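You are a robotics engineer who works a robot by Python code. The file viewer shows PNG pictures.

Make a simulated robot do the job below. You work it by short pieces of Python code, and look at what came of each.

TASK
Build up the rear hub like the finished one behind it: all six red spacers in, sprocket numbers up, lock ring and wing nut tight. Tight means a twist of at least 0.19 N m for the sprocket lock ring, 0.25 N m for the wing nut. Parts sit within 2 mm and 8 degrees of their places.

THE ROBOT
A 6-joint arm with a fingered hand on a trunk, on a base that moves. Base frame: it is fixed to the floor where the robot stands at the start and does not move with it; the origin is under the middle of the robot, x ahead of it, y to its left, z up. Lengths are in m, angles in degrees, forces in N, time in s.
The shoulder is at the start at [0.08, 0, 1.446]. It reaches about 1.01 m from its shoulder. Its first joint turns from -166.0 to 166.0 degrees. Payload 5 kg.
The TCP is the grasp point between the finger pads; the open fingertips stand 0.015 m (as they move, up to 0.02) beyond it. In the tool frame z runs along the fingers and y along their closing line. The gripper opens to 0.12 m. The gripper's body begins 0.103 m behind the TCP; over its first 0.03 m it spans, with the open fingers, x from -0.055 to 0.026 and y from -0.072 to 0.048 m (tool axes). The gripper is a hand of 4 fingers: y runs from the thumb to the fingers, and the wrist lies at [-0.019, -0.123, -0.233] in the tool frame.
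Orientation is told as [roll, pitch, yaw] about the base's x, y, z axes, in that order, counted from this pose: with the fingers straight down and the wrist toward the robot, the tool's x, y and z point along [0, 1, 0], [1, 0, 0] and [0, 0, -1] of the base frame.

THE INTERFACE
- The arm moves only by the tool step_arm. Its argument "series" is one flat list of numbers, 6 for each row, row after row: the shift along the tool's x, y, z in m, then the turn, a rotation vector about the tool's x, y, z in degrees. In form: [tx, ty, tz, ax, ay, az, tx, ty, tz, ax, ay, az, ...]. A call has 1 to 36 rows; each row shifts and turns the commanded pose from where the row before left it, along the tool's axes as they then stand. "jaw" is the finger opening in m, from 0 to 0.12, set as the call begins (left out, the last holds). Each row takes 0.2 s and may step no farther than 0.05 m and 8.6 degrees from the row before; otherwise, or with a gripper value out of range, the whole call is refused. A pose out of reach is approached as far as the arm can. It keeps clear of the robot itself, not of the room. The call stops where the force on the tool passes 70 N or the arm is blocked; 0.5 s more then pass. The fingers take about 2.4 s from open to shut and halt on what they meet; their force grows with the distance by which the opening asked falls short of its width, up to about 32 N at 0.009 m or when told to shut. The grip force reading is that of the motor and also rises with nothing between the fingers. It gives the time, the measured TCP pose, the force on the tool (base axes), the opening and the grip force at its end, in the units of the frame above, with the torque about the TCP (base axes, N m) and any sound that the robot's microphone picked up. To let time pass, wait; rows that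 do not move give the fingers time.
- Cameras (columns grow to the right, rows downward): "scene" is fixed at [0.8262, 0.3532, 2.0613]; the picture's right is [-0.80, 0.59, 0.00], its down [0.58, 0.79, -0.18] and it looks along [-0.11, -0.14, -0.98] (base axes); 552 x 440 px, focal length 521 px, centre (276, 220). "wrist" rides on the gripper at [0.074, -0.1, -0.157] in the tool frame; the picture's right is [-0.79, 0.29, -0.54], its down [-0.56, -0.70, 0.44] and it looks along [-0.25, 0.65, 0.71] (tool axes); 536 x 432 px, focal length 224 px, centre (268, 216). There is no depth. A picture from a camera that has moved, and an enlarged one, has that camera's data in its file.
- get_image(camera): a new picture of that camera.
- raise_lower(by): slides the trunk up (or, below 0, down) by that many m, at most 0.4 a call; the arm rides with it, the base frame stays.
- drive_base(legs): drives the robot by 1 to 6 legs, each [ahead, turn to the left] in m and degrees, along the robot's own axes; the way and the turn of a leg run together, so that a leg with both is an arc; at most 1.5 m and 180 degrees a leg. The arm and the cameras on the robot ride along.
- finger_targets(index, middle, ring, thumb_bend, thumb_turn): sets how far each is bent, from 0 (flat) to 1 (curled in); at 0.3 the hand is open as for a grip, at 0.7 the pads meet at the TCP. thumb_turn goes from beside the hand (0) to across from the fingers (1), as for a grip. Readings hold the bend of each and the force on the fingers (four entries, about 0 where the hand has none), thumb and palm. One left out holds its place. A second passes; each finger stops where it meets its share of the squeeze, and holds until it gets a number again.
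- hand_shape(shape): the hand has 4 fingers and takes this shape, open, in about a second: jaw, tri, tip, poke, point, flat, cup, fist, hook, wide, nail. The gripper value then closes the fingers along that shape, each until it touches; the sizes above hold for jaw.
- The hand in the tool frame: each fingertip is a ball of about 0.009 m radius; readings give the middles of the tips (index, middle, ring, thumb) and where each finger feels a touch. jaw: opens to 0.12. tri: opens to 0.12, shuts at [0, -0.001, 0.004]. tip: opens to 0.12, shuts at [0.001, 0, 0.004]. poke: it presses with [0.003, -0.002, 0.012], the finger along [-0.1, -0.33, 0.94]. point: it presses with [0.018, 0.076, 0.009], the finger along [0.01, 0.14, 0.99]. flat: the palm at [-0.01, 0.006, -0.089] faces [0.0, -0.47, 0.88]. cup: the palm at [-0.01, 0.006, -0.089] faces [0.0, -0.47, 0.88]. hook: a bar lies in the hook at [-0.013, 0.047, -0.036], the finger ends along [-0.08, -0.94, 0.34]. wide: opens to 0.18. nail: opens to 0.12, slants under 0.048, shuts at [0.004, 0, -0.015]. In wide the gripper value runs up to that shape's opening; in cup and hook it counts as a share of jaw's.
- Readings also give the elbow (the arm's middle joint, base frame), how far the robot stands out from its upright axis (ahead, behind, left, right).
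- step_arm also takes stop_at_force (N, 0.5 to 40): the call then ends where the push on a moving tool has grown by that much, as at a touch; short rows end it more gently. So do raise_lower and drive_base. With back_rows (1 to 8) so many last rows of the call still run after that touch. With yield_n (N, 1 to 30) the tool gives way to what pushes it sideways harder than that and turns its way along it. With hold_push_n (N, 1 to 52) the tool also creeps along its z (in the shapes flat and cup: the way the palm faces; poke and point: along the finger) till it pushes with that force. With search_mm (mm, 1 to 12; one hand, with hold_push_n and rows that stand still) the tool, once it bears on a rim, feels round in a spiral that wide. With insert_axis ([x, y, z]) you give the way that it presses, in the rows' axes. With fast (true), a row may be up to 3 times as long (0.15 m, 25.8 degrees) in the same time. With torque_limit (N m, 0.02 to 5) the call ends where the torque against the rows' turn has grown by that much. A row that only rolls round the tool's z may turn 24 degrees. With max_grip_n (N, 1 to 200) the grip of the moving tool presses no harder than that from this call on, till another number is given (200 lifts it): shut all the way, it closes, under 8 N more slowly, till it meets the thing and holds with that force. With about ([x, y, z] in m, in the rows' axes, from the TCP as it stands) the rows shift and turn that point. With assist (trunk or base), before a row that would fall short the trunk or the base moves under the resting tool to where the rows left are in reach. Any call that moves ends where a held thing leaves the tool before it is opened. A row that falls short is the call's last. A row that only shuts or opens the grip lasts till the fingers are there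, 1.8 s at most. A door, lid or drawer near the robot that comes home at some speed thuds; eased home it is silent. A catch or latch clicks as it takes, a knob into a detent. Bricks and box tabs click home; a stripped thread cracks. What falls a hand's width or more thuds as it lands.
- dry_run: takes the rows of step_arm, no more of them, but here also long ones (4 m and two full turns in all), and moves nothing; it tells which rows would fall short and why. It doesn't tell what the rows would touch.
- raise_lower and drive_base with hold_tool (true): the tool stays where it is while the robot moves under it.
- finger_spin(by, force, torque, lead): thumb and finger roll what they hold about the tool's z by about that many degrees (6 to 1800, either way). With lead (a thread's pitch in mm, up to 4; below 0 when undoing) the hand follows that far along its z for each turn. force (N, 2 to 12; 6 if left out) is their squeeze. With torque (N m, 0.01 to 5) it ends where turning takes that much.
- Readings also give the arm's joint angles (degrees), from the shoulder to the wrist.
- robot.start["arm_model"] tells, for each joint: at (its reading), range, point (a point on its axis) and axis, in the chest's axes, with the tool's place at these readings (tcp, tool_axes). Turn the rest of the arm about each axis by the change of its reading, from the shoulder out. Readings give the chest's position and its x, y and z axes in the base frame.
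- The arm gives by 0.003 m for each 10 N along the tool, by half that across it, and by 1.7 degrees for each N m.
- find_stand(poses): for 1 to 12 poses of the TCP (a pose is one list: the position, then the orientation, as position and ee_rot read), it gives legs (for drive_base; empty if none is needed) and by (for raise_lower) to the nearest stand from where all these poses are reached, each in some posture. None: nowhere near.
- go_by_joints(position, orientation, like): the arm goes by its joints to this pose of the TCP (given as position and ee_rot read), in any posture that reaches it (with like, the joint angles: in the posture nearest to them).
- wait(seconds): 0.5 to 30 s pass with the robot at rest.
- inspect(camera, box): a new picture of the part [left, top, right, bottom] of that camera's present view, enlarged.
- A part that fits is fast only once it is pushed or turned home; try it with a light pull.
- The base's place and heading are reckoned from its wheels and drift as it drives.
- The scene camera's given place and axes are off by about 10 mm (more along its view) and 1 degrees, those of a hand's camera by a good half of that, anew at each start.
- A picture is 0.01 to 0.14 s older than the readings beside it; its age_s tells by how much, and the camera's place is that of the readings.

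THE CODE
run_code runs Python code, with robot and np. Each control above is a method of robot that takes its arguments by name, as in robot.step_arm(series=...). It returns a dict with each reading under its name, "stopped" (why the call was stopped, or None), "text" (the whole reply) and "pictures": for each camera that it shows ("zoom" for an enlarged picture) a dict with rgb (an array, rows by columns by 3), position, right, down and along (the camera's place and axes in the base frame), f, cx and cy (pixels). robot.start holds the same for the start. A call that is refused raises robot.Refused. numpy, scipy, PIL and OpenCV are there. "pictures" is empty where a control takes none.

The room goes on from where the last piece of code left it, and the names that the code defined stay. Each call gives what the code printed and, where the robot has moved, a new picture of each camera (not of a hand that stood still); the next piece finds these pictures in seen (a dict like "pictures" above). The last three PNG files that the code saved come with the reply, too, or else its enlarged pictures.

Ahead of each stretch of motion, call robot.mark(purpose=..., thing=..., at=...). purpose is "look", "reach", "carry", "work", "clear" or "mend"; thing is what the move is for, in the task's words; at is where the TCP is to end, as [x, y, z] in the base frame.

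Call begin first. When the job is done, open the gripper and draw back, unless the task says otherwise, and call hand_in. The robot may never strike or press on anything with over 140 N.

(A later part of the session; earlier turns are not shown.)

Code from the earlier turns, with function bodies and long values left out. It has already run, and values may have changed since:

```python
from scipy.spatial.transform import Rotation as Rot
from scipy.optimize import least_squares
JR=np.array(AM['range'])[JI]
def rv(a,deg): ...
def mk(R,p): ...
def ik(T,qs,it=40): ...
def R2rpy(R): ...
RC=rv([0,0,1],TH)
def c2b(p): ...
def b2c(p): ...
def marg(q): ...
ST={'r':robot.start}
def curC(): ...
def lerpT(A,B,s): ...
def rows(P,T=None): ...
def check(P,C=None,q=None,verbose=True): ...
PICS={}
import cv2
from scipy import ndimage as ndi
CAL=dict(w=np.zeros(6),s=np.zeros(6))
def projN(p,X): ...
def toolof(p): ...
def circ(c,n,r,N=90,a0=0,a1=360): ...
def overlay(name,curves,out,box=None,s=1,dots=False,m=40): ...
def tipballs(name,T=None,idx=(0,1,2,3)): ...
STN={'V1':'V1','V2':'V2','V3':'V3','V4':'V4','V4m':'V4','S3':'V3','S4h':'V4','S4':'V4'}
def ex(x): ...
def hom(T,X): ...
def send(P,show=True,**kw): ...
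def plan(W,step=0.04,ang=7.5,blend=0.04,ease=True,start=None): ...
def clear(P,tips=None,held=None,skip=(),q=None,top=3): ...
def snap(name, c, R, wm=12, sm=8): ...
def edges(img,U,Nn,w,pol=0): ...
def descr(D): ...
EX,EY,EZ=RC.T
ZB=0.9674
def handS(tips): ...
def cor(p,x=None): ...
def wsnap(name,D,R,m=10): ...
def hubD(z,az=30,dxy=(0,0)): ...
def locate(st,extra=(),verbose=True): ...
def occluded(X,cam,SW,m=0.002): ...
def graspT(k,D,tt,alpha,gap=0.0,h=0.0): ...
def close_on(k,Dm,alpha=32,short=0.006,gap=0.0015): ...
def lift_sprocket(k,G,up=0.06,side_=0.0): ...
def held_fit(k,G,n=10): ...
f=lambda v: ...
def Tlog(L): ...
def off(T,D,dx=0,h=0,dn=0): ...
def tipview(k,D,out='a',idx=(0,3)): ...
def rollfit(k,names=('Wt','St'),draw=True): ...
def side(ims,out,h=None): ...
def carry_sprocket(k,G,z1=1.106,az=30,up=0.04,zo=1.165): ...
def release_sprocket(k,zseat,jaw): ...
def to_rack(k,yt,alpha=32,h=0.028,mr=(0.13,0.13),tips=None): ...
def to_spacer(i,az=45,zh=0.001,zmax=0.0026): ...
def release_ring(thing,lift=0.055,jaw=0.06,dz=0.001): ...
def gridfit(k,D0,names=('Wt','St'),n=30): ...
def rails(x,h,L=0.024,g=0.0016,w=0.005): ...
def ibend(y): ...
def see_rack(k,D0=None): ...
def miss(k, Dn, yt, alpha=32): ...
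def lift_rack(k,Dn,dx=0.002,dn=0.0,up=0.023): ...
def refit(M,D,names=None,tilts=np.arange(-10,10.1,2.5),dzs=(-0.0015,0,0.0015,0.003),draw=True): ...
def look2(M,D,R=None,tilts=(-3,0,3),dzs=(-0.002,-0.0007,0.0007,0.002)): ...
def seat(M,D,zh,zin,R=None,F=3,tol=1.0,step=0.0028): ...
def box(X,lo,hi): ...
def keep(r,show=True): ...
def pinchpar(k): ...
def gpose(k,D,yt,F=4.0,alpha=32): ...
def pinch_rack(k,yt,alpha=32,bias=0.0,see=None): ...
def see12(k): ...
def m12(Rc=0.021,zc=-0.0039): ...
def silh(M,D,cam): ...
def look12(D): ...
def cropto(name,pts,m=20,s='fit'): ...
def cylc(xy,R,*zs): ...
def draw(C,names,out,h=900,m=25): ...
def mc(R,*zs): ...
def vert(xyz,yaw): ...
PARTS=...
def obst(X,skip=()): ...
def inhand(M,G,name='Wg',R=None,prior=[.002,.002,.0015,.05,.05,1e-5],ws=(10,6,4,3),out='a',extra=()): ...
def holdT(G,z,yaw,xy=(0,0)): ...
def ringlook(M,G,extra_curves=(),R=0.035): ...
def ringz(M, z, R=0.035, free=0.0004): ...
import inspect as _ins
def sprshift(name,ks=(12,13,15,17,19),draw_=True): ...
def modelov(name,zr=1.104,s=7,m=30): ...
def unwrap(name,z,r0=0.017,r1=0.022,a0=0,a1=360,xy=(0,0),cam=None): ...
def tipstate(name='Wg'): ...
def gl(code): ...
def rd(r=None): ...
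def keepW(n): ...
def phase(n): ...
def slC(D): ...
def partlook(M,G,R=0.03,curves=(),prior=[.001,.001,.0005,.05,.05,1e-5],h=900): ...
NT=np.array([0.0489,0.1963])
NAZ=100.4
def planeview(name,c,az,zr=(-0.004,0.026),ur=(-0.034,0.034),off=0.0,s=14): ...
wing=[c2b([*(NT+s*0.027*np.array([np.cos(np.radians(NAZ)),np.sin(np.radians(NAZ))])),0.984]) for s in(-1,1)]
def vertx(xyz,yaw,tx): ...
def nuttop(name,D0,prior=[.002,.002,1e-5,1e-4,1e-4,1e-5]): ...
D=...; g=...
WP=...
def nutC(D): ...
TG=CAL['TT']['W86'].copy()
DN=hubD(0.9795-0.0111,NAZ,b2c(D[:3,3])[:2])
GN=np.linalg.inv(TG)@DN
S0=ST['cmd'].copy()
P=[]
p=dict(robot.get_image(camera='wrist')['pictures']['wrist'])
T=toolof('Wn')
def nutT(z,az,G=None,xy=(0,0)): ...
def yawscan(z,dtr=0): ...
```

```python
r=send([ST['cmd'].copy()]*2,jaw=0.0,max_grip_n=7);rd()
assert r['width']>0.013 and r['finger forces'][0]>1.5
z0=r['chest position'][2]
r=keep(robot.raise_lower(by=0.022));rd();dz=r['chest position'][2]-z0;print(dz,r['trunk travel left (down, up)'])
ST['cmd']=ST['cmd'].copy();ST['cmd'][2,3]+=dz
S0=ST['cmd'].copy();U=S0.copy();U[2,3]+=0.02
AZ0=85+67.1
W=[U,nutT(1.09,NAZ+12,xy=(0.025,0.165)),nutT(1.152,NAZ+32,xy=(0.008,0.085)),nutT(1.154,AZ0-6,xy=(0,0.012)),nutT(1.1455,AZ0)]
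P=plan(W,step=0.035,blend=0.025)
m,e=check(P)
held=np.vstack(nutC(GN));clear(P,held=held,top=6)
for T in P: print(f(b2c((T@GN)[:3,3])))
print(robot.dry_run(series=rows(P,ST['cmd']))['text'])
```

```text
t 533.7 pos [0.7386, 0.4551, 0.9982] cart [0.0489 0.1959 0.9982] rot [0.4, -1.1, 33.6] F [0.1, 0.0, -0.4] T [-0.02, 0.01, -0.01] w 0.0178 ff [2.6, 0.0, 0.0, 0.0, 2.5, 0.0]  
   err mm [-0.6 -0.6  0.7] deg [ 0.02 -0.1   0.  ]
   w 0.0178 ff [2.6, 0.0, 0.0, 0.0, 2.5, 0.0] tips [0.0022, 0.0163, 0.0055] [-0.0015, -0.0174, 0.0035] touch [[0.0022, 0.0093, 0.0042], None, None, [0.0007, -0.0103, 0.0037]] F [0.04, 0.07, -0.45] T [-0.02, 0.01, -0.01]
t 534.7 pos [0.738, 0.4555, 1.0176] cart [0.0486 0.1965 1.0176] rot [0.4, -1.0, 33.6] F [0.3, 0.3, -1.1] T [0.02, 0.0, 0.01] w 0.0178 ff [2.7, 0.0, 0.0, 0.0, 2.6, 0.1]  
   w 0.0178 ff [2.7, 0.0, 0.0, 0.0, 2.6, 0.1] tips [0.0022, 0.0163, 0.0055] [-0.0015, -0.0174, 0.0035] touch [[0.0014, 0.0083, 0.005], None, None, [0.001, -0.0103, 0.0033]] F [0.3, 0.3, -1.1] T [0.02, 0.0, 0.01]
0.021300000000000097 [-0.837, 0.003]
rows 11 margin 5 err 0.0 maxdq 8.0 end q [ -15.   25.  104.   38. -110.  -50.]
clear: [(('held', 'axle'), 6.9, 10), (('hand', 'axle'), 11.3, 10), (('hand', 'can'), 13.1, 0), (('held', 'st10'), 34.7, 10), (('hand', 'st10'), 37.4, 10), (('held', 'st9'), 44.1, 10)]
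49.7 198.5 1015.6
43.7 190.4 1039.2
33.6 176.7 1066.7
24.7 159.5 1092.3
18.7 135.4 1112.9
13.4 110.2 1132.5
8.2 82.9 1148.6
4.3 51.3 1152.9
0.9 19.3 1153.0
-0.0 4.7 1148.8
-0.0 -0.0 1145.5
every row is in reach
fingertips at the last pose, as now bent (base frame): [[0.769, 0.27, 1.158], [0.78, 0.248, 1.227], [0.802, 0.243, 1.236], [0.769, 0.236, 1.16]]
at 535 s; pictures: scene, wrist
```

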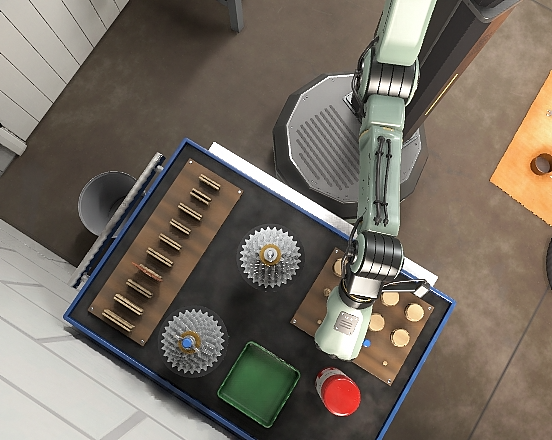

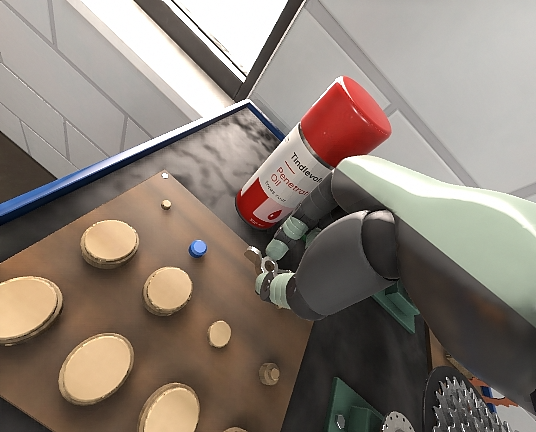

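```python
r=send(P,max_grip_n=9);rd()
def nutlook(G=None,D=None,curves=(),out='a',h=900,R=0.036):
    p=dict(robot.get_image(camera='wrist')['pictures']['wrist']);T=toolof(p)
    wsnap('Wg',T@G if G is not None else D,R,20);CAL['TT'].pop('Wg',None);STN.pop('Wg',None);T=locate('Wg');STN['Wg']='Wg'
    if G is not None: D=T@G
    print('nut',descr(D),'tool',f(b2c(T[:3,3])))
    C=nutC(D)+[np.vstack(cylc((0,0),0.005,1.1381)+cylc((0,0),0.0125,1.118)+cylc((0,0),0.02,1.109))]+list(curves)
    im=overlay('Wg',C[:5],None,s='fit',m=90);A=np.vstack([projN(cor('Wg'),c) for c in C]);box=(int(A[:,0].min()-15),int(A[:,1].min()-15),int(A[:,0].max()+15),int(A[:,1].max()+15))
    im=overlay('Wg',[np.vstack([np.linspace(c[:-1],c[1:],3,endpoint=False).reshape(-1,3) if len(c)<30 else c for c in C[:5]])]+C[5:],None,box=box,s='fit',dots=True)
    if out: side([im],out,h=h)
    return D
D=nutlook(GN,h=1100)
```

```text
t 537.3 pos [0.7717, 0.2535, 1.1623] cart [ 0.0011 -0.0027  1.1623] rot [0.0, -1.2, 85.2] F [0.3, 0.0, -0.5] T [0.0, 0.01, -0.01] w 0.0165 ff [4.2, 0.0, 0.0, 0.1, 3.9, 0.0]  
   err mm [-0.4 -1.1  0.7] deg [ 0.01 -0.31  0.05]
   w 0.0165 ff [4.2, 0.0, 0.0, 0.1, 3.9, 0.0] tips [0.0013, 0.0151, 0.0037] [-0.0015, -0.0174, 0.0035] touch [[0.0027, 0.0082, 0.0047], None, None, [0.0012, -0.0095, 0.0063]] F [0.3, 0.0, -0.5] T [0.0, 0.01, -0.01]
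locate ['b1', 'mR'] res 0.5 d mm [0.   0.35 0.53]
nut at [  -1.51   -2.55 1147.64] tilt [-0.34  0.02] az 152.06 tool -0.2 -4.1 1163.7
at 537 s; pictures: scene, wrist, a.png
```

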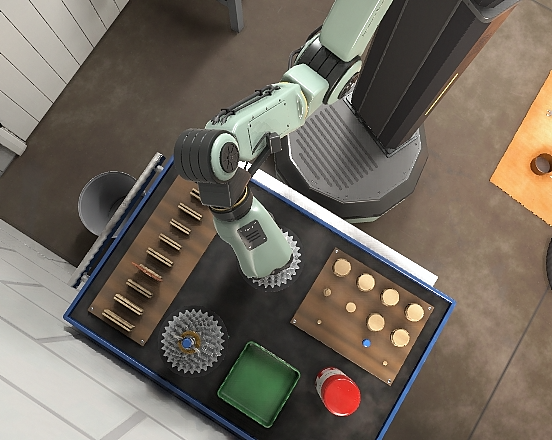

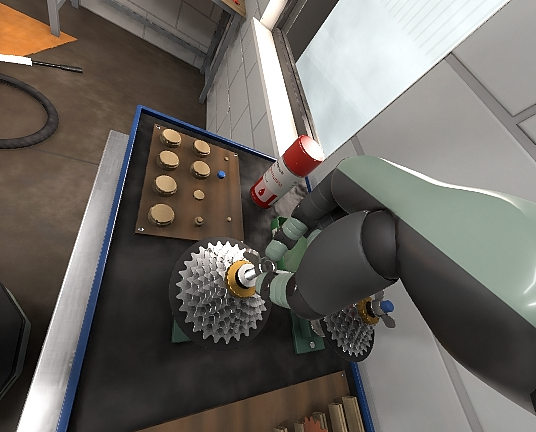

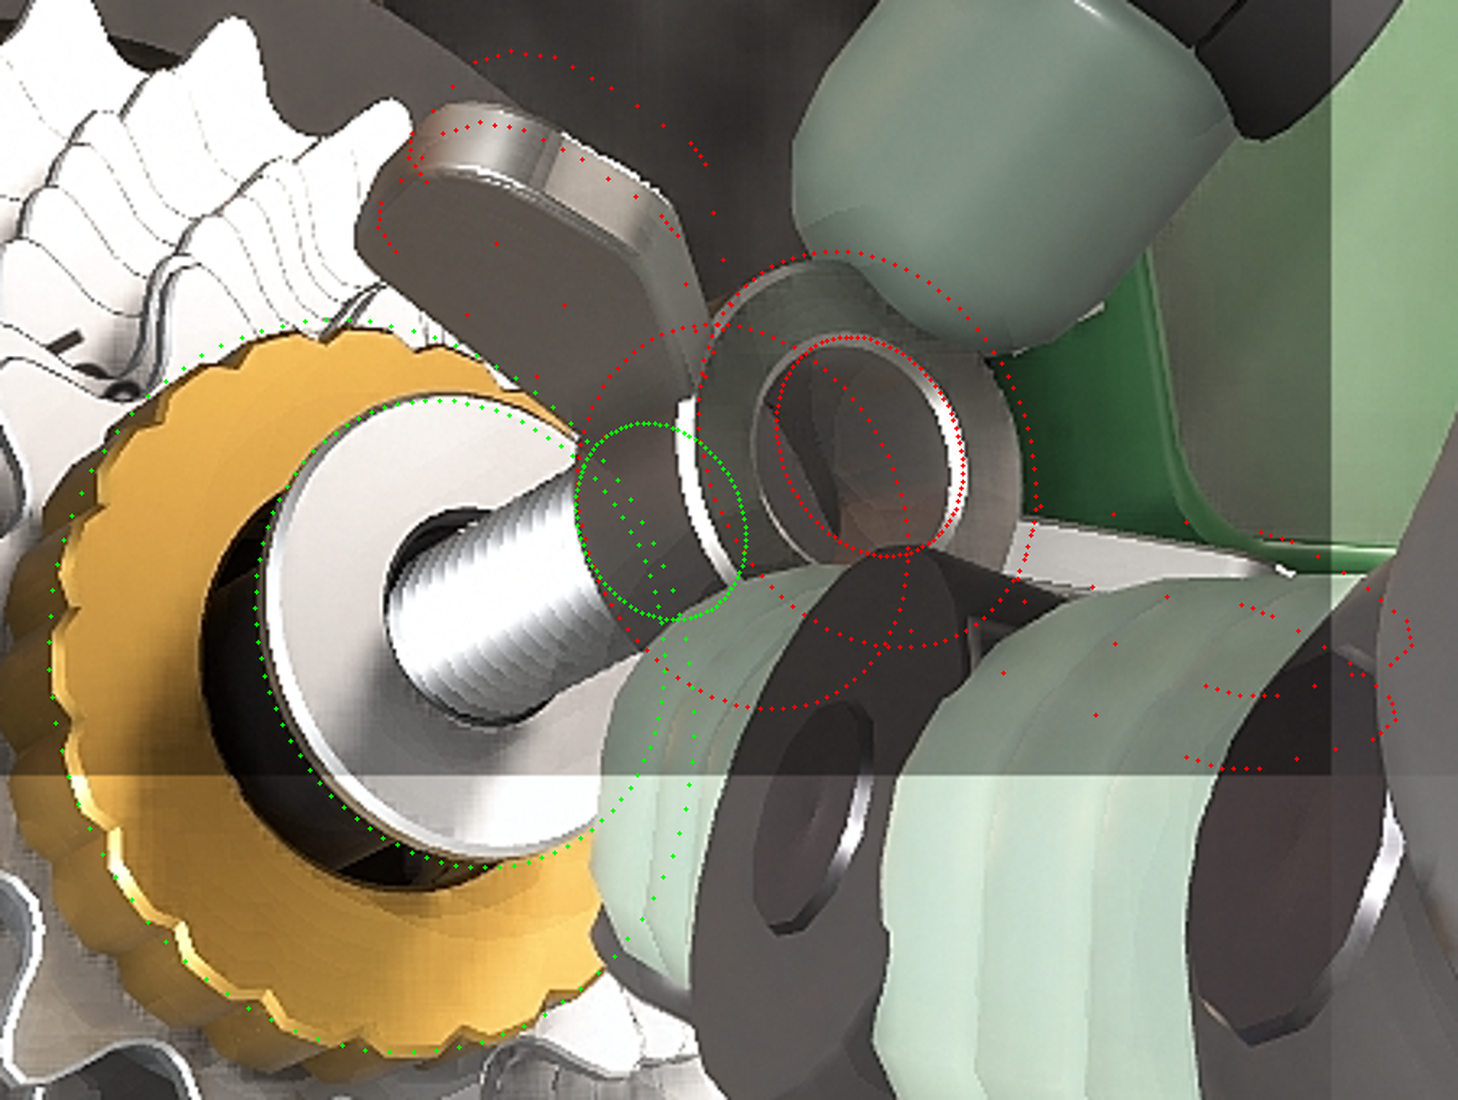

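```python
keepW('N1')
def dens(P,ds=0.0004):
    P=np.array(P);L=np.r_[0,np.cumsum(np.linalg.norm(np.diff(P,axis=0),axis=1))];s=np.arange(0,L[-1],ds);return np.c_[[np.interp(s,L,P[:,i]) for i in range(P.shape[1])]].T
def nutE(D,cam,sil_only=False):
    # edge curves of the nut as seen from cam, in the nut's frame
    c=hom(np.linalg.inv(D),cam['position']);ys=np.sign(c[1]);E=[]
    W2=dens(WP);t=np.gradient(W2,axis=0);t/=np.linalg.norm(t,axis=1)[:,None];n2=np.c_[t[:,1],-t[:,0]]
    for s in(-1,1):
        n=np.c_[s*n2[:,0],np.zeros(len(n2)),n2[:,1]];P=np.c_[s*W2[:,0],np.zeros(len(W2)),W2[:,1]]
        fac=((c-P)*n).sum(1)/np.linalg.norm(c-P,axis=1)
        Pf=P+[0,-ys*0.0018,0]-n*0.0001;Pn=P+[0,ys*0.0018,0]-n*0.0001
        ok=W2[:,0]>0.0105
        for Q,k in((Pf,(fac>0.1)&ok),(Pn,(fac<-0.05)&ok)):
            L,nl=ndi.label(k)
            for j in range(1,nl+1):
                if (L==j).sum()>3: E.append(Q[L==j])
    a=np.radians(np.arange(0,360,3.));u=np.c_[np.cos(a),np.sin(a),0*a];cd=np.r_[c[:2],0]/np.linalg.norm(c[:2]);fa=u@cd;free=np.abs(u[:,1])>0.3
    for R,z,k in((0.0093,0.0110,(fa<-0.1)&free),(0.0092,0.0003,(fa>0.1)&free),(0.0054,0.0112,fa>0.2)):
        L,nl=ndi.label(k)
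        for j in range(1,nl+1):
            if (L==j).sum()>3: E.append(u[L==j]*R+[0,0,z])
    return E
def selfocc(D,cam,P):
    # points hidden by the nut's own wings or boss
    c=hom(np.linalg.inv(D),cam['position']);d=c-P;d/=np.linalg.norm(d,axis=1)[:,None];hid=np.zeros(len(P),bool)
    poly=np.vstack([WP*[1,1],(WP*[-1,1])[::-1]]).astype(np.float32)*1000
    for s in np.arange(0.0015,0.04,0.0005):
        X=P+d*s;hid|=(np.hypot(X[:,0],X[:,1])<0.0088)&(np.hypot(X[:,0],X[:,1])>0.0058)&(X[:,2]>0.0005)&(X[:,2]<0.0106)
        for i in np.nonzero((np.abs(X[:,1])<0.0022)&~hid&(np.abs(X[:,0])>0.009)&(s>0.004))[0]:
            hid[i]|=cv2.pointPolygonTest(poly,(float(X[i,0]*1000),float(X[i,2]*1000)),True)>0.3
    return hid
def fitnut(name,D,prior,ws=(10,6,4,3),verbose=True,hand=True,grow=0.0015):
    cam=cor(name);img=cv2.GaussianBlur((255*(cam['rgb']/255.)**0.7).astype(np.float32),(0,0),0.9);D0=D.copy();pr=np.array(prior)
    S=handS(PICS[name]['tips']);Tt=CAL['TT'].get(STN.get(name),None);Tt=toolof(name) if Tt is None else Tt;SW=list(np.c_[hom(Tt,S[:,:3]),S[:,3]+grow]) if hand else []
    for w in ws:
        E=nutE(D,cam);P=np.vstack(E);tg=np.vstack([np.gradient(projN(cam,hom(D,e)),axis=0) for e in E]);N=np.c_[tg[:,1],-tg[:,0]];N/=np.linalg.norm(N,axis=1)[:,None]
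        X=hom(D,P);U=projN(cam,X);ok=(U[:,0]>w+2)&(U[:,1]>w+2)&(U[:,0]<img.shape[1]-w-2)&(U[:,1]<img.shape[0]-w-2)&~occluded(X,cam,SW)&~selfocc(D,cam,P)
        P,U,N=P[ok],U[ok],N[ok];o_,g=edges(img,U,N,w);k=g>3;P,U,N,wt=P[k],(U+N*o_[:,None])[k],N[k],np.minimum(1,g[k]/12)
        def fr(x,det=False):
            F=D@ex(x);r=((projN(cam,hom(F,P))-U)*N).sum(1)*wt
            if det: return r
            s=max(0.8,w/5);r=np.sign(r)*s*np.sqrt(np.log1p((r/s)**2));d=np.linalg.inv(D0)@F
            return np.r_[r*0.5,np.r_[d[:3,3]+(d[:3,:3]-np.eye(3))@[0,0,0.011],Rot.from_matrix(d[:3,:3]).as_rotvec()]/pr]
        o=least_squares(fr,np.zeros(6),x_scale=1e-3,max_nfev=40);rr=fr(o.x,True);D=D@ex(o.x)
    if verbose: print(name,descr(D),'n',len(rr),'inl',round(float((np.abs(rr)<1.2).mean()),2))
    return D,hom(D,P)
def nutim(name,D,X=None,m=40):
    cam=cor(name);C=[X if X is not None else hom(D,np.vstack(nutE(D,cam)))];A=projN(cam,np.vstack(nutC(D)));box=(int(A[:,0].min()-m),int(A[:,1].min()-m),int(A[:,0].max()+m),int(A[:,1].max()+m))
    return overlay(name,C,None,box=box,s='fit',dots=True)
PRN=[.001,.0007,.0007,.08,.12,.12]
Dw,X=fitnut('Wn',toolof('Wn')@GN,PRN);Gw=np.linalg.inv(toolof('Wn'))@Dw;im1=nutim('Wn',Dw,X)
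def rel(G): d=np.linalg.inv(GN)@G;return f(d[:3,3])+' | '+str(np.degrees(Rot.from_matrix(d[:3,:3]).as_rotvec()).round(1))
print(rel(Gw))
TN=CAL['TT']['N1'];res=[]
for ry,rz in((0,0),(5,0),(0,5),(0,-5),(4,4),(4,-4)):
    G=GN@mk(np.eye(3),[0,0,0.011])@mk(rv([0,1,0],ry)@rv([0,0,1],rz),[0.0003,0,-0.0004])@mk(np.eye(3),[0,0,-0.011])
    D1,X=fitnut('N1',TN@G,PRN);print(rel(np.linalg.inv(TN)@D1));res.append((D1,X))
side([im1,nutim('N1',*res[4])],'a')
```

```text
Wn at [ 48.27 195.36 982.64] tilt [0.32 0.87] az 101.07 n 160 inl 0.74
-0.1 0.2 0.3 | [0.5 0.7 0.7]
N1 at [  -1.53   -2.39 1147.28] tilt [-3.35 -3.43] az 154.45 n 161 inl 0.89
0.1 -0.1 -0.4 | [-4.4  1.1  2.4]
N1 at [  -1.52   -2.4  1147.27] tilt [-3.4  -3.39] az 154.42 n 161 inl 0.89
0.1 -0.1 -0.4 | [-4.4  1.2  2.4]
N1 at [  -1.55   -2.38 1147.29] tilt [-3.32 -3.46] az 154.50 n 161 inl 0.89
0.1 -0.1 -0.3 | [-4.4  1.1  2.5]
N1 at [  -1.51   -2.9  1147.13] tilt [-2.34  1.76] az 153.71 n 119 inl 0.82
-0.2 0.3 -0.5 | [0.6 2.6 1.6]
N1 at [  -1.53   -2.39 1147.28] tilt [-3.37 -3.42] az 154.46 n 161 inl 0.89
0.1 -0.1 -0.4 | [-4.4  1.2  2.4]
N1 at [  -1.51   -2.4  1147.26] tilt [-3.42 -3.39] az 154.39 n 161 inl 0.88
0.1 -0.1 -0.4 | [-4.4  1.2  2.4]
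at 537 s; pictures: a.png
```

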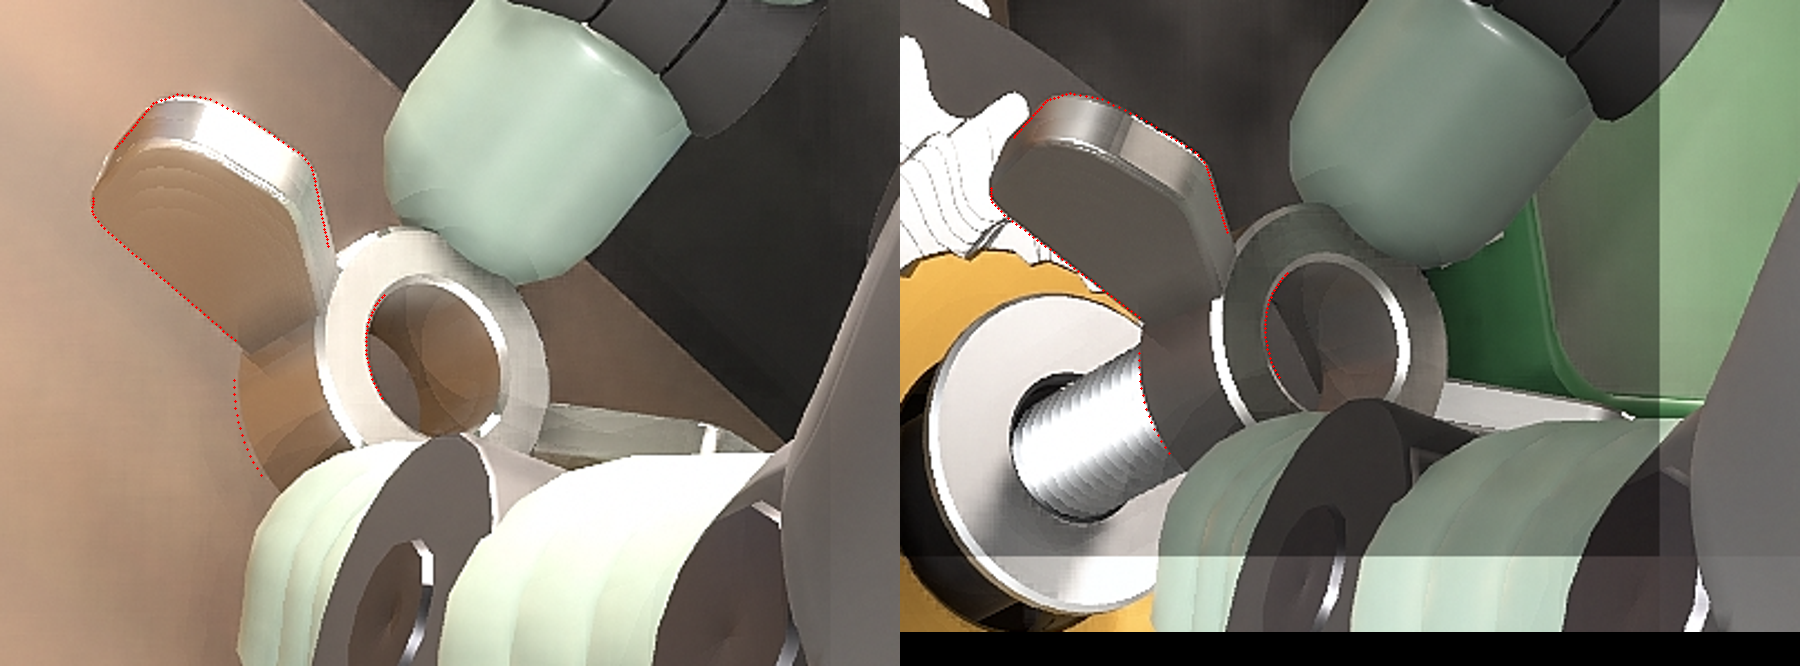

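```python
def greenmask(cam):
    I=cv2.GaussianBlur(cam['rgb'],(0,0),1).astype(int);return (I[...,1]-I[...,0]>8)&(I[...,1]-I[...,2]>3)&(I[...,1]-I[...,0]<45)&(I[...,1]>70)
for grow in(-0.001,-0.003,-0.005):
    Dw,Xw=fitnut('Wn',toolof('Wn')@GN,PRN,grow=grow);Gw=np.linalg.inv(toolof('Wn'))@Dw;print('  ',rel(Gw))
    D1,X=fitnut('N1',res[4][0],PRN,grow=grow,ws=(6,4,3));print('  ',rel(np.linalg.inv(TN)@D1))
    if grow==-0.003: ims=[nutim('Wn',Dw,Xw),nutim('N1',D1,X)];keepD=(Gw.copy(),D1.copy())
side(ims,'a')
side([overlay('Wn',nutC(toolof('Wn')@keepD[0]),None,s='fit',m=25),overlay('N1',nutC(keepD[1]),None,s='fit',m=25)],'b')
```

```text
Wn at [ 48.24 195.04 982.69] tilt [0.07 1.92] az 100.24 n 187 inl 0.77
   -0.5 0.3 0.3 | [ 0.5  1.8 -0.1]
N1 at [  -1.76   -2.46 1147.59] tilt [-3.35 -3.75] az 154.47 n 186 inl 0.9
   0.3 0.0 -0.0 | [-4.7  1.   2.5]
Wn at [ 48.27 195.07 982.73] tilt [-0.03  1.93] az 100.32 n 217 inl 0.78
   -0.4 0.2 0.4 | [ 0.4  1.8 -0. ]
N1 at [  -1.77   -2.38 1147.53] tilt [-3.16 -3.82] az 154.65 n 206 inl 0.89
   0.3 -0.0 -0.1 | [-4.7  0.8  2.6]
Wn at [ 48.31 194.99 982.62] tilt [0.12 2.12] az 100.20 n 237 inl 0.76
   -0.5 0.2 0.3 | [ 0.5  2.  -0.1]
N1 at [  -1.68   -2.43 1147.4 ] tilt [-3.21 -3.64] az 154.44 n 226 inl 0.85
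   0.2 -0.0 -0.2 | [-4.5  0.9  2.4]
at 537 s; pictures: a.png, b.png
```

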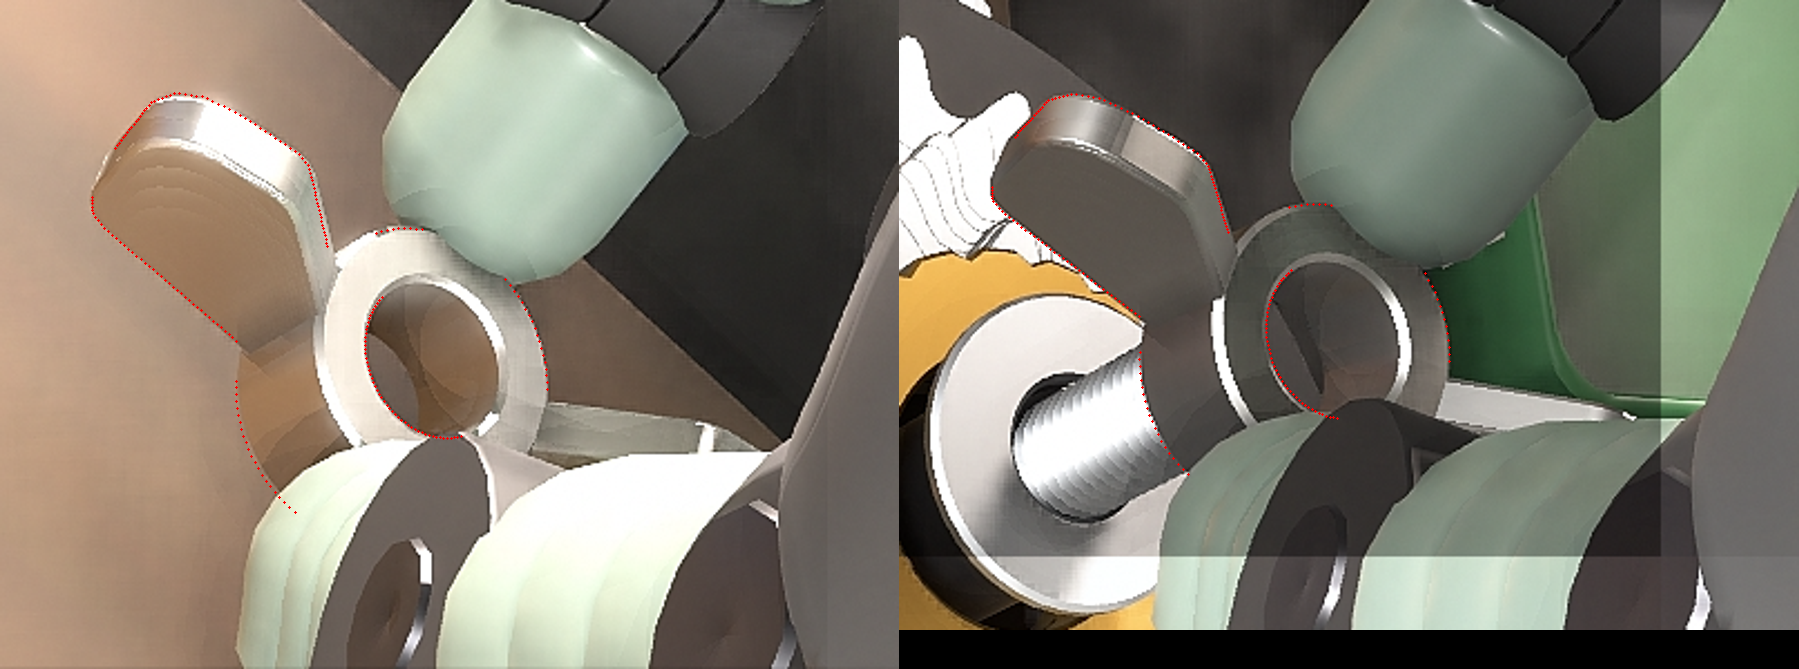

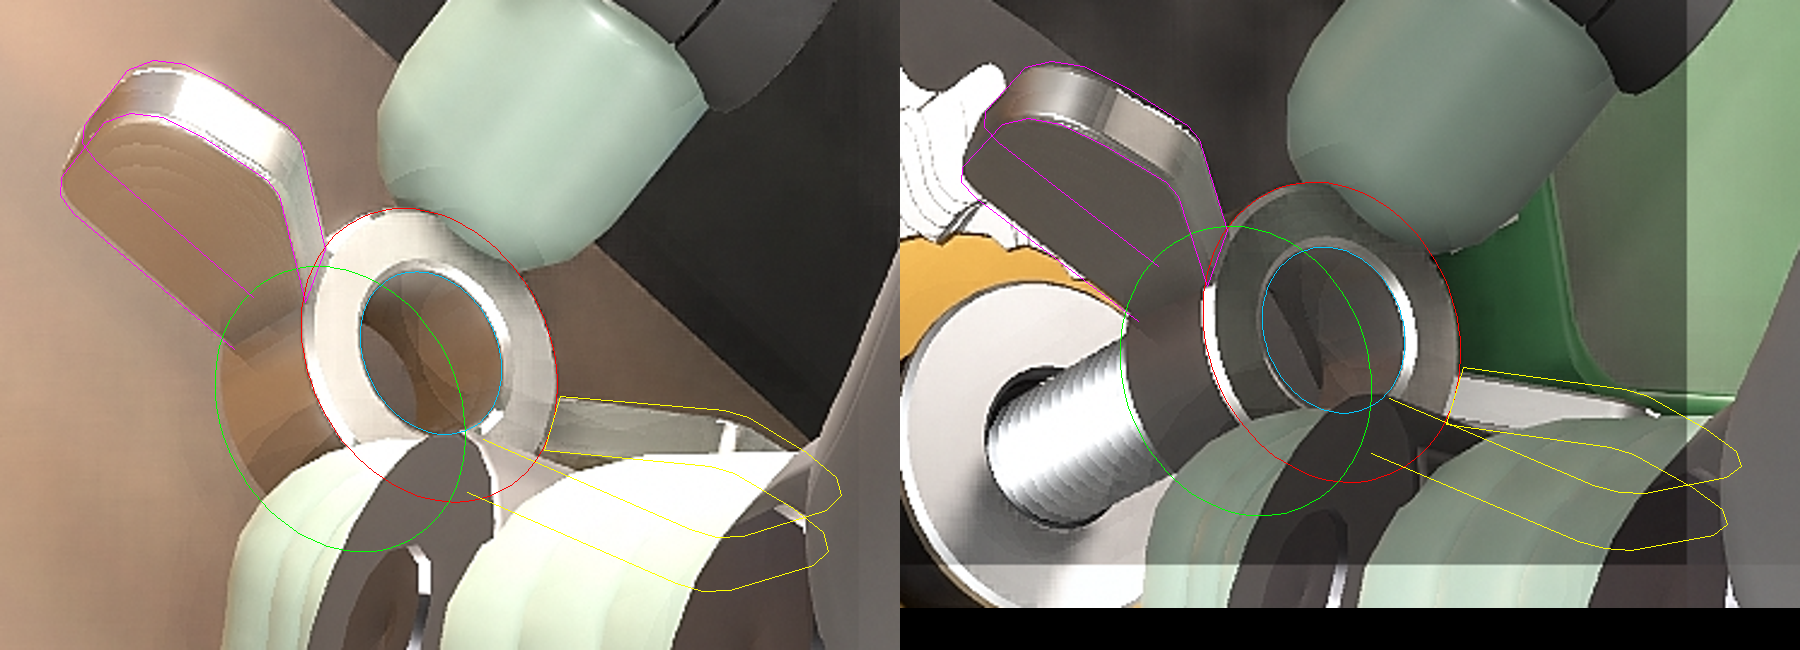

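```python
src=_ins.getsource(fitnut).replace("S=handS(PICS[name]['tips']);","S=handS(PICS[name]['tips']);S=S[S[:,3]<0.02];").replace("&~selfocc(D,cam,P)","&~selfocc(D,cam,P)&far(P,D,cam)")
def far(P,D,cam):
    c=hom(np.linalg.inv(D),cam['position']);return (P[:,0]*np.sign(c[0])>-FARMAX)
FARMAX=0.0172
exec(src)
Dw,Xw=fitnut('Wn',toolof('Wn')@GN,PRN,grow=-0.002);Gw=np.linalg.inv(toolof('Wn'))@Dw;print('  ',rel(Gw))
D1,X=fitnut('N1',keepD[1],PRN,grow=-0.002,ws=(8,5,3));print('  ',rel(np.linalg.inv(TN)@D1))
side([nutim('Wn',Dw,Xw),nutim('N1',D1,X)],'a')
side([overlay('Wn',nutC(Dw),None,s='fit',m=25),overlay('N1',nutC(D1),None,s='fit',m=25)],'b')
```

```text
Wn at [ 48.22 195.09 982.76] tilt [-0.01  1.86] az 100.30 n 200 inl 0.8
   -0.4 0.3 0.4 | [ 0.4  1.7 -0. ]
N1 at [  -1.91   -2.44 1147.75] tilt [-3.19 -3.93] az 154.66 n 200 inl 0.9
   0.4 0.1 0.1 | [-4.8  0.8  2.6]
at 537 s; pictures: a.png, b.png
```

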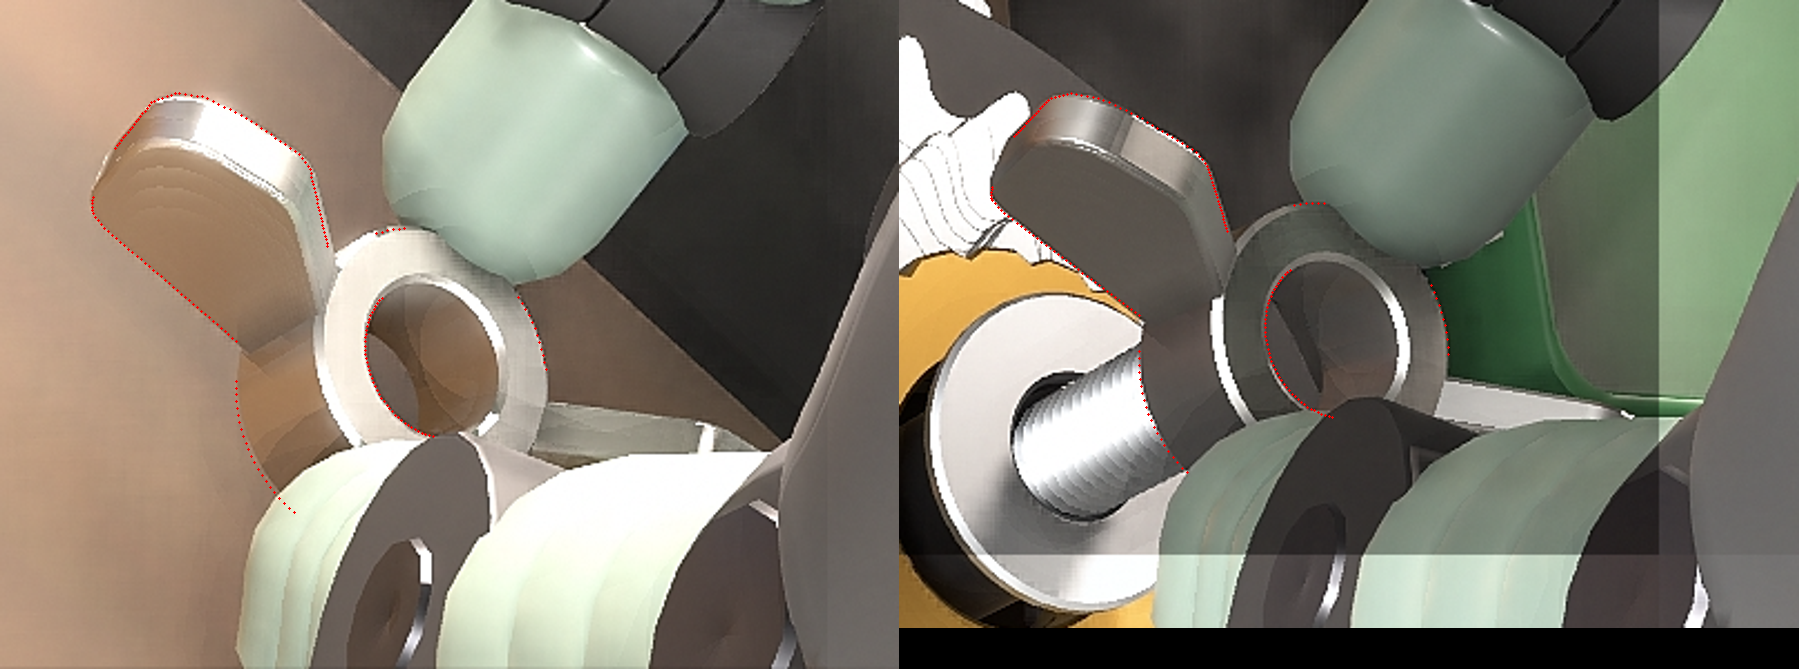

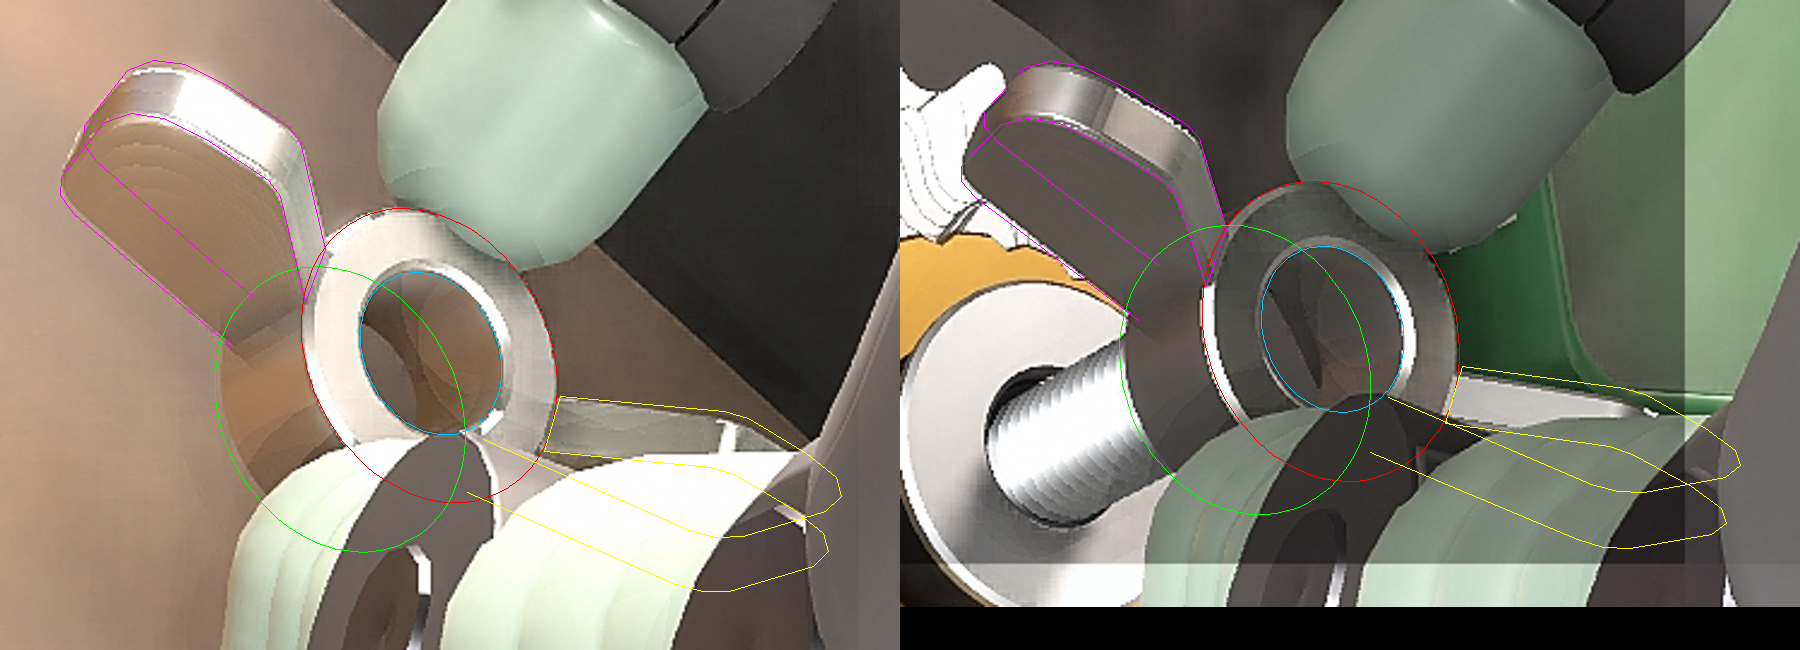

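```python
G1=np.linalg.inv(TN)@D1;print(f(G1[:3,3]),f(hom(G1,np.array([[0,0,0.0113]]))[0]))
def azscan(z,G):
    Ci=np.linalg.inv(curC());out=[]
    for sgn in(1,-1):
        q=np.array([-26,17,121,3,-101,-3.]);last=None
        for az in np.arange(100,100+sgn*100,sgn*2.5):
            q,e=ik(Ci@nutT(z,az,G),q)
            if marg(q)<1 or e>1e-3: break
            last=(float(az),q.round(0))
        out.append(last)
    return out
for z in(1.143,1.138): print(z,azscan(z,G1))
print(np.degrees(Rot.from_matrix(nutT(1.143,154.6,G1)[:3,:3]@TN[:3,:3].T).as_rotvec())@RC, R2rpy(nutT(1.143,154.6,G1)[:3,:3]))
```

```text
2.3 0.4 16.0 2.5 -0.4 4.7
1.143 [(157.5, array([ -17.,   28.,  101.,   35., -114.,  -52.])), (42.5, array([ -38.,   22.,  112.,  -32., -114.,   47.]))]
1.138 [(160.0, array([ -17.,   28.,  100.,   35., -114.,  -55.])), (40.0, array([ -38.,   22.,  111.,  -33., -114.,   49.]))]
[-3.922   3.189  -0.1078] [ 0.9524  3.7678 85.0261]
at 537 s; pictures: none, as the robot has not moved
```

```python
def moveto(Tgoal,Tm): return Tgoal@np.linalg.inv(Tm)@ST['cmd']
AX=(-0.0001,-0.0002)
T=moveto(nutT(1.1428,154.0,G1,AX),TN);P=[lerpT(ST['cmd'],T,s) for s in(0.4,0.8,1)]
m,e=check(P);assert m>0.5 and e<1e-3
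r=send(P);rd()
def nutsee(G=None,D=None,prior=PRN,ws=(8,5,3),hand=True,out='a'):
    D=nutlook(G,D,out=None);T=CAL['TT']['Wg']
    D,X=fitnut('Wg',D,prior,grow=-0.002,ws=ws,hand=hand);G=np.linalg.inv(T)@D
    C=[np.vstack([np.linspace(c[:-1],c[1:],4,endpoint=False).reshape(-1,3) if len(c)<30 else c for c in nutC(D)]),np.vstack(cylc(AX,0.005,1.1381)+cylc(AX,0.0125,1.118)+cylc(AX,0.02,1.109))]
    if out: side([overlay('Wg',C,None,s='fit',m=12,dots=True)],out,h=900)
    return D,G,T
D,G2,T=nutsee(G1);print(rel(G2))
```

```text
rows 3 margin 3 err 0.0 maxdq 2.1 end q [ -17.   27.  102.   33. -112.  -49.]
t 538.2 pos [0.771, 0.2589, 1.1583] cart [0.0025 0.0026 1.1583] rot [1.0, 3.7, 84.4] F [0.6, -0.3, 1.0] T [0.0, 0.02, -0.01] w 0.0157 ff [3.0, 0.0, 0.1, 0.0, 2.8, 0.0]  
   err mm [-1.5  1.   2. ] deg [ 0.06 -0.33 -0.05]
   w 0.0157 ff [3.0, 0.0, 0.1, 0.0, 2.8, 0.0] tips [0.0023, 0.016, 0.0053] [-0.0001, -0.0182, 0.0034] touch [[0.0017, 0.0094, 0.0052], None, None, [0.0013, -0.0101, 0.0053]] F [0.6, -0.3, 1.0] T [0.0, 0.02, -0.01]
locate ['b1', 'b4', 'mR'] res 0.5 d mm [ 0.5  -0.01  0.66]
nut at [   0.36    1.37 1142.34] tilt [-0.1   0.08] az 153.86 tool 2.9 0.8 1158.3
Wg at [   0.06    1.4  1142.56] tilt [-0.01  0.35] az 152.22 n 198 inl 0.84
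0.7 0.2 0.3 | [-4.5  0.8  1. ]
at 538 s; pictures: scene, wrist, a.png
```

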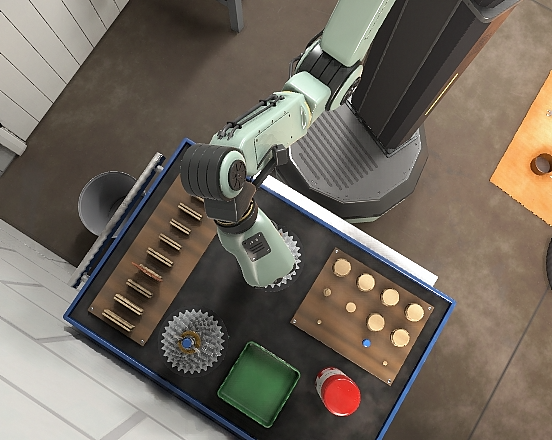

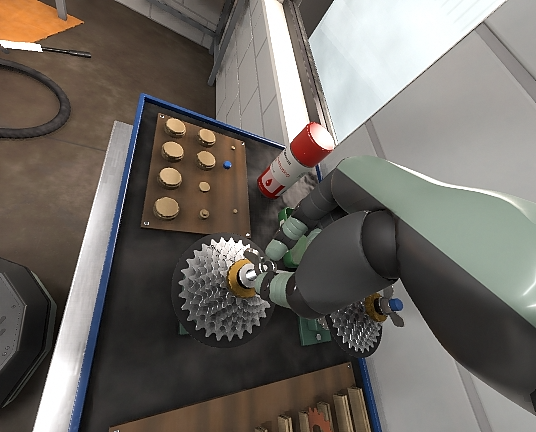

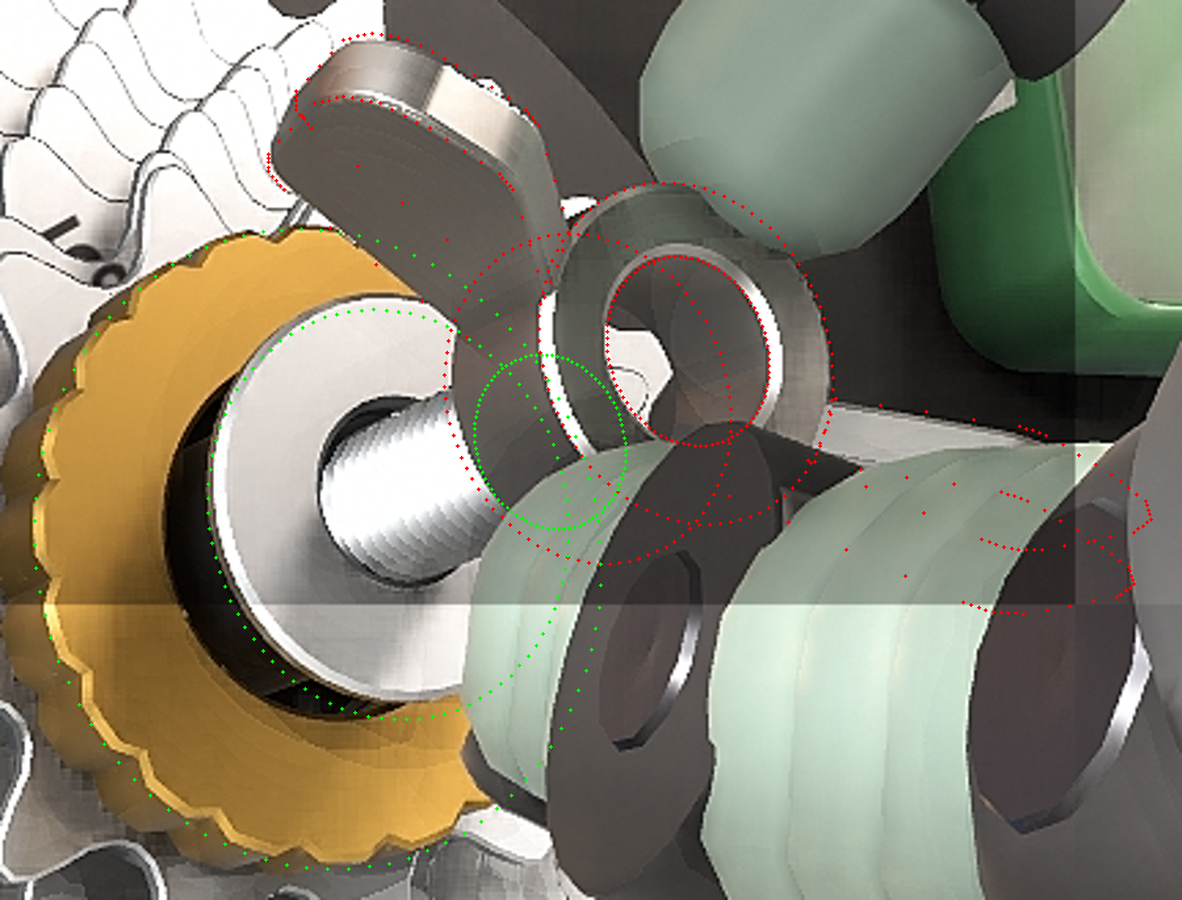

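```python
T=ST['cmd'].copy();P=[]
for dz,dx,dy in [(0.0012,-0.0001,-0.0012),(0.0012,0,0)]+[(0.0012,0,0)]*6:
    T=T.copy();T[:3,3]+=RC@np.array([dx,dy,-dz]);P.append(T)
r=send(P,stop_at_force=2);rd()
D,G3,T=nutsee(G2);print(rel(G3))
```

```text
t 540.2 pos [0.7725, 0.2565, 1.1493] cart [ 0.003  -0.0002  1.1493] rot [0.9, 3.6, 84.3] F [0.2, 0.3, 0.2] T [-0.03, -0.02, -0.01] w 0.0157 ff [3.0, 0.1, 0.0, 0.0, 2.7, 0.0]  
   err mm [-0.9 -0.6  2.6] deg [ 0.1  -0.47 -0.14]
   w 0.0157 ff [3.0, 0.1, 0.0, 0.0, 2.7, 0.0] tips [0.0023, 0.016, 0.0053] [-0.0001, -0.0182, 0.0034] touch [[0.002, 0.0097, 0.0054], None, None, [0.0018, -0.01, 0.0058]] F [0.2, 0.3, 0.2] T [-0.03, -0.02, -0.01]
locate ['b1', 'mR'] res 0.7 d mm [-0.5   0.65  0.4 ]
nut at [  -1.24   -1.29 1132.79] tilt [-0.08  0.23] az 152.24 tool 1.6 -2.0 1148.5
Wg at [  -1.58   -1.37 1133.12] tilt [0.42 0.36] az 152.31 n 201 inl 0.84
0.9 0.5 0.6 | [-4.2  0.4  1.1]
at 540 s; pictures: scene, wrist, a.png
```

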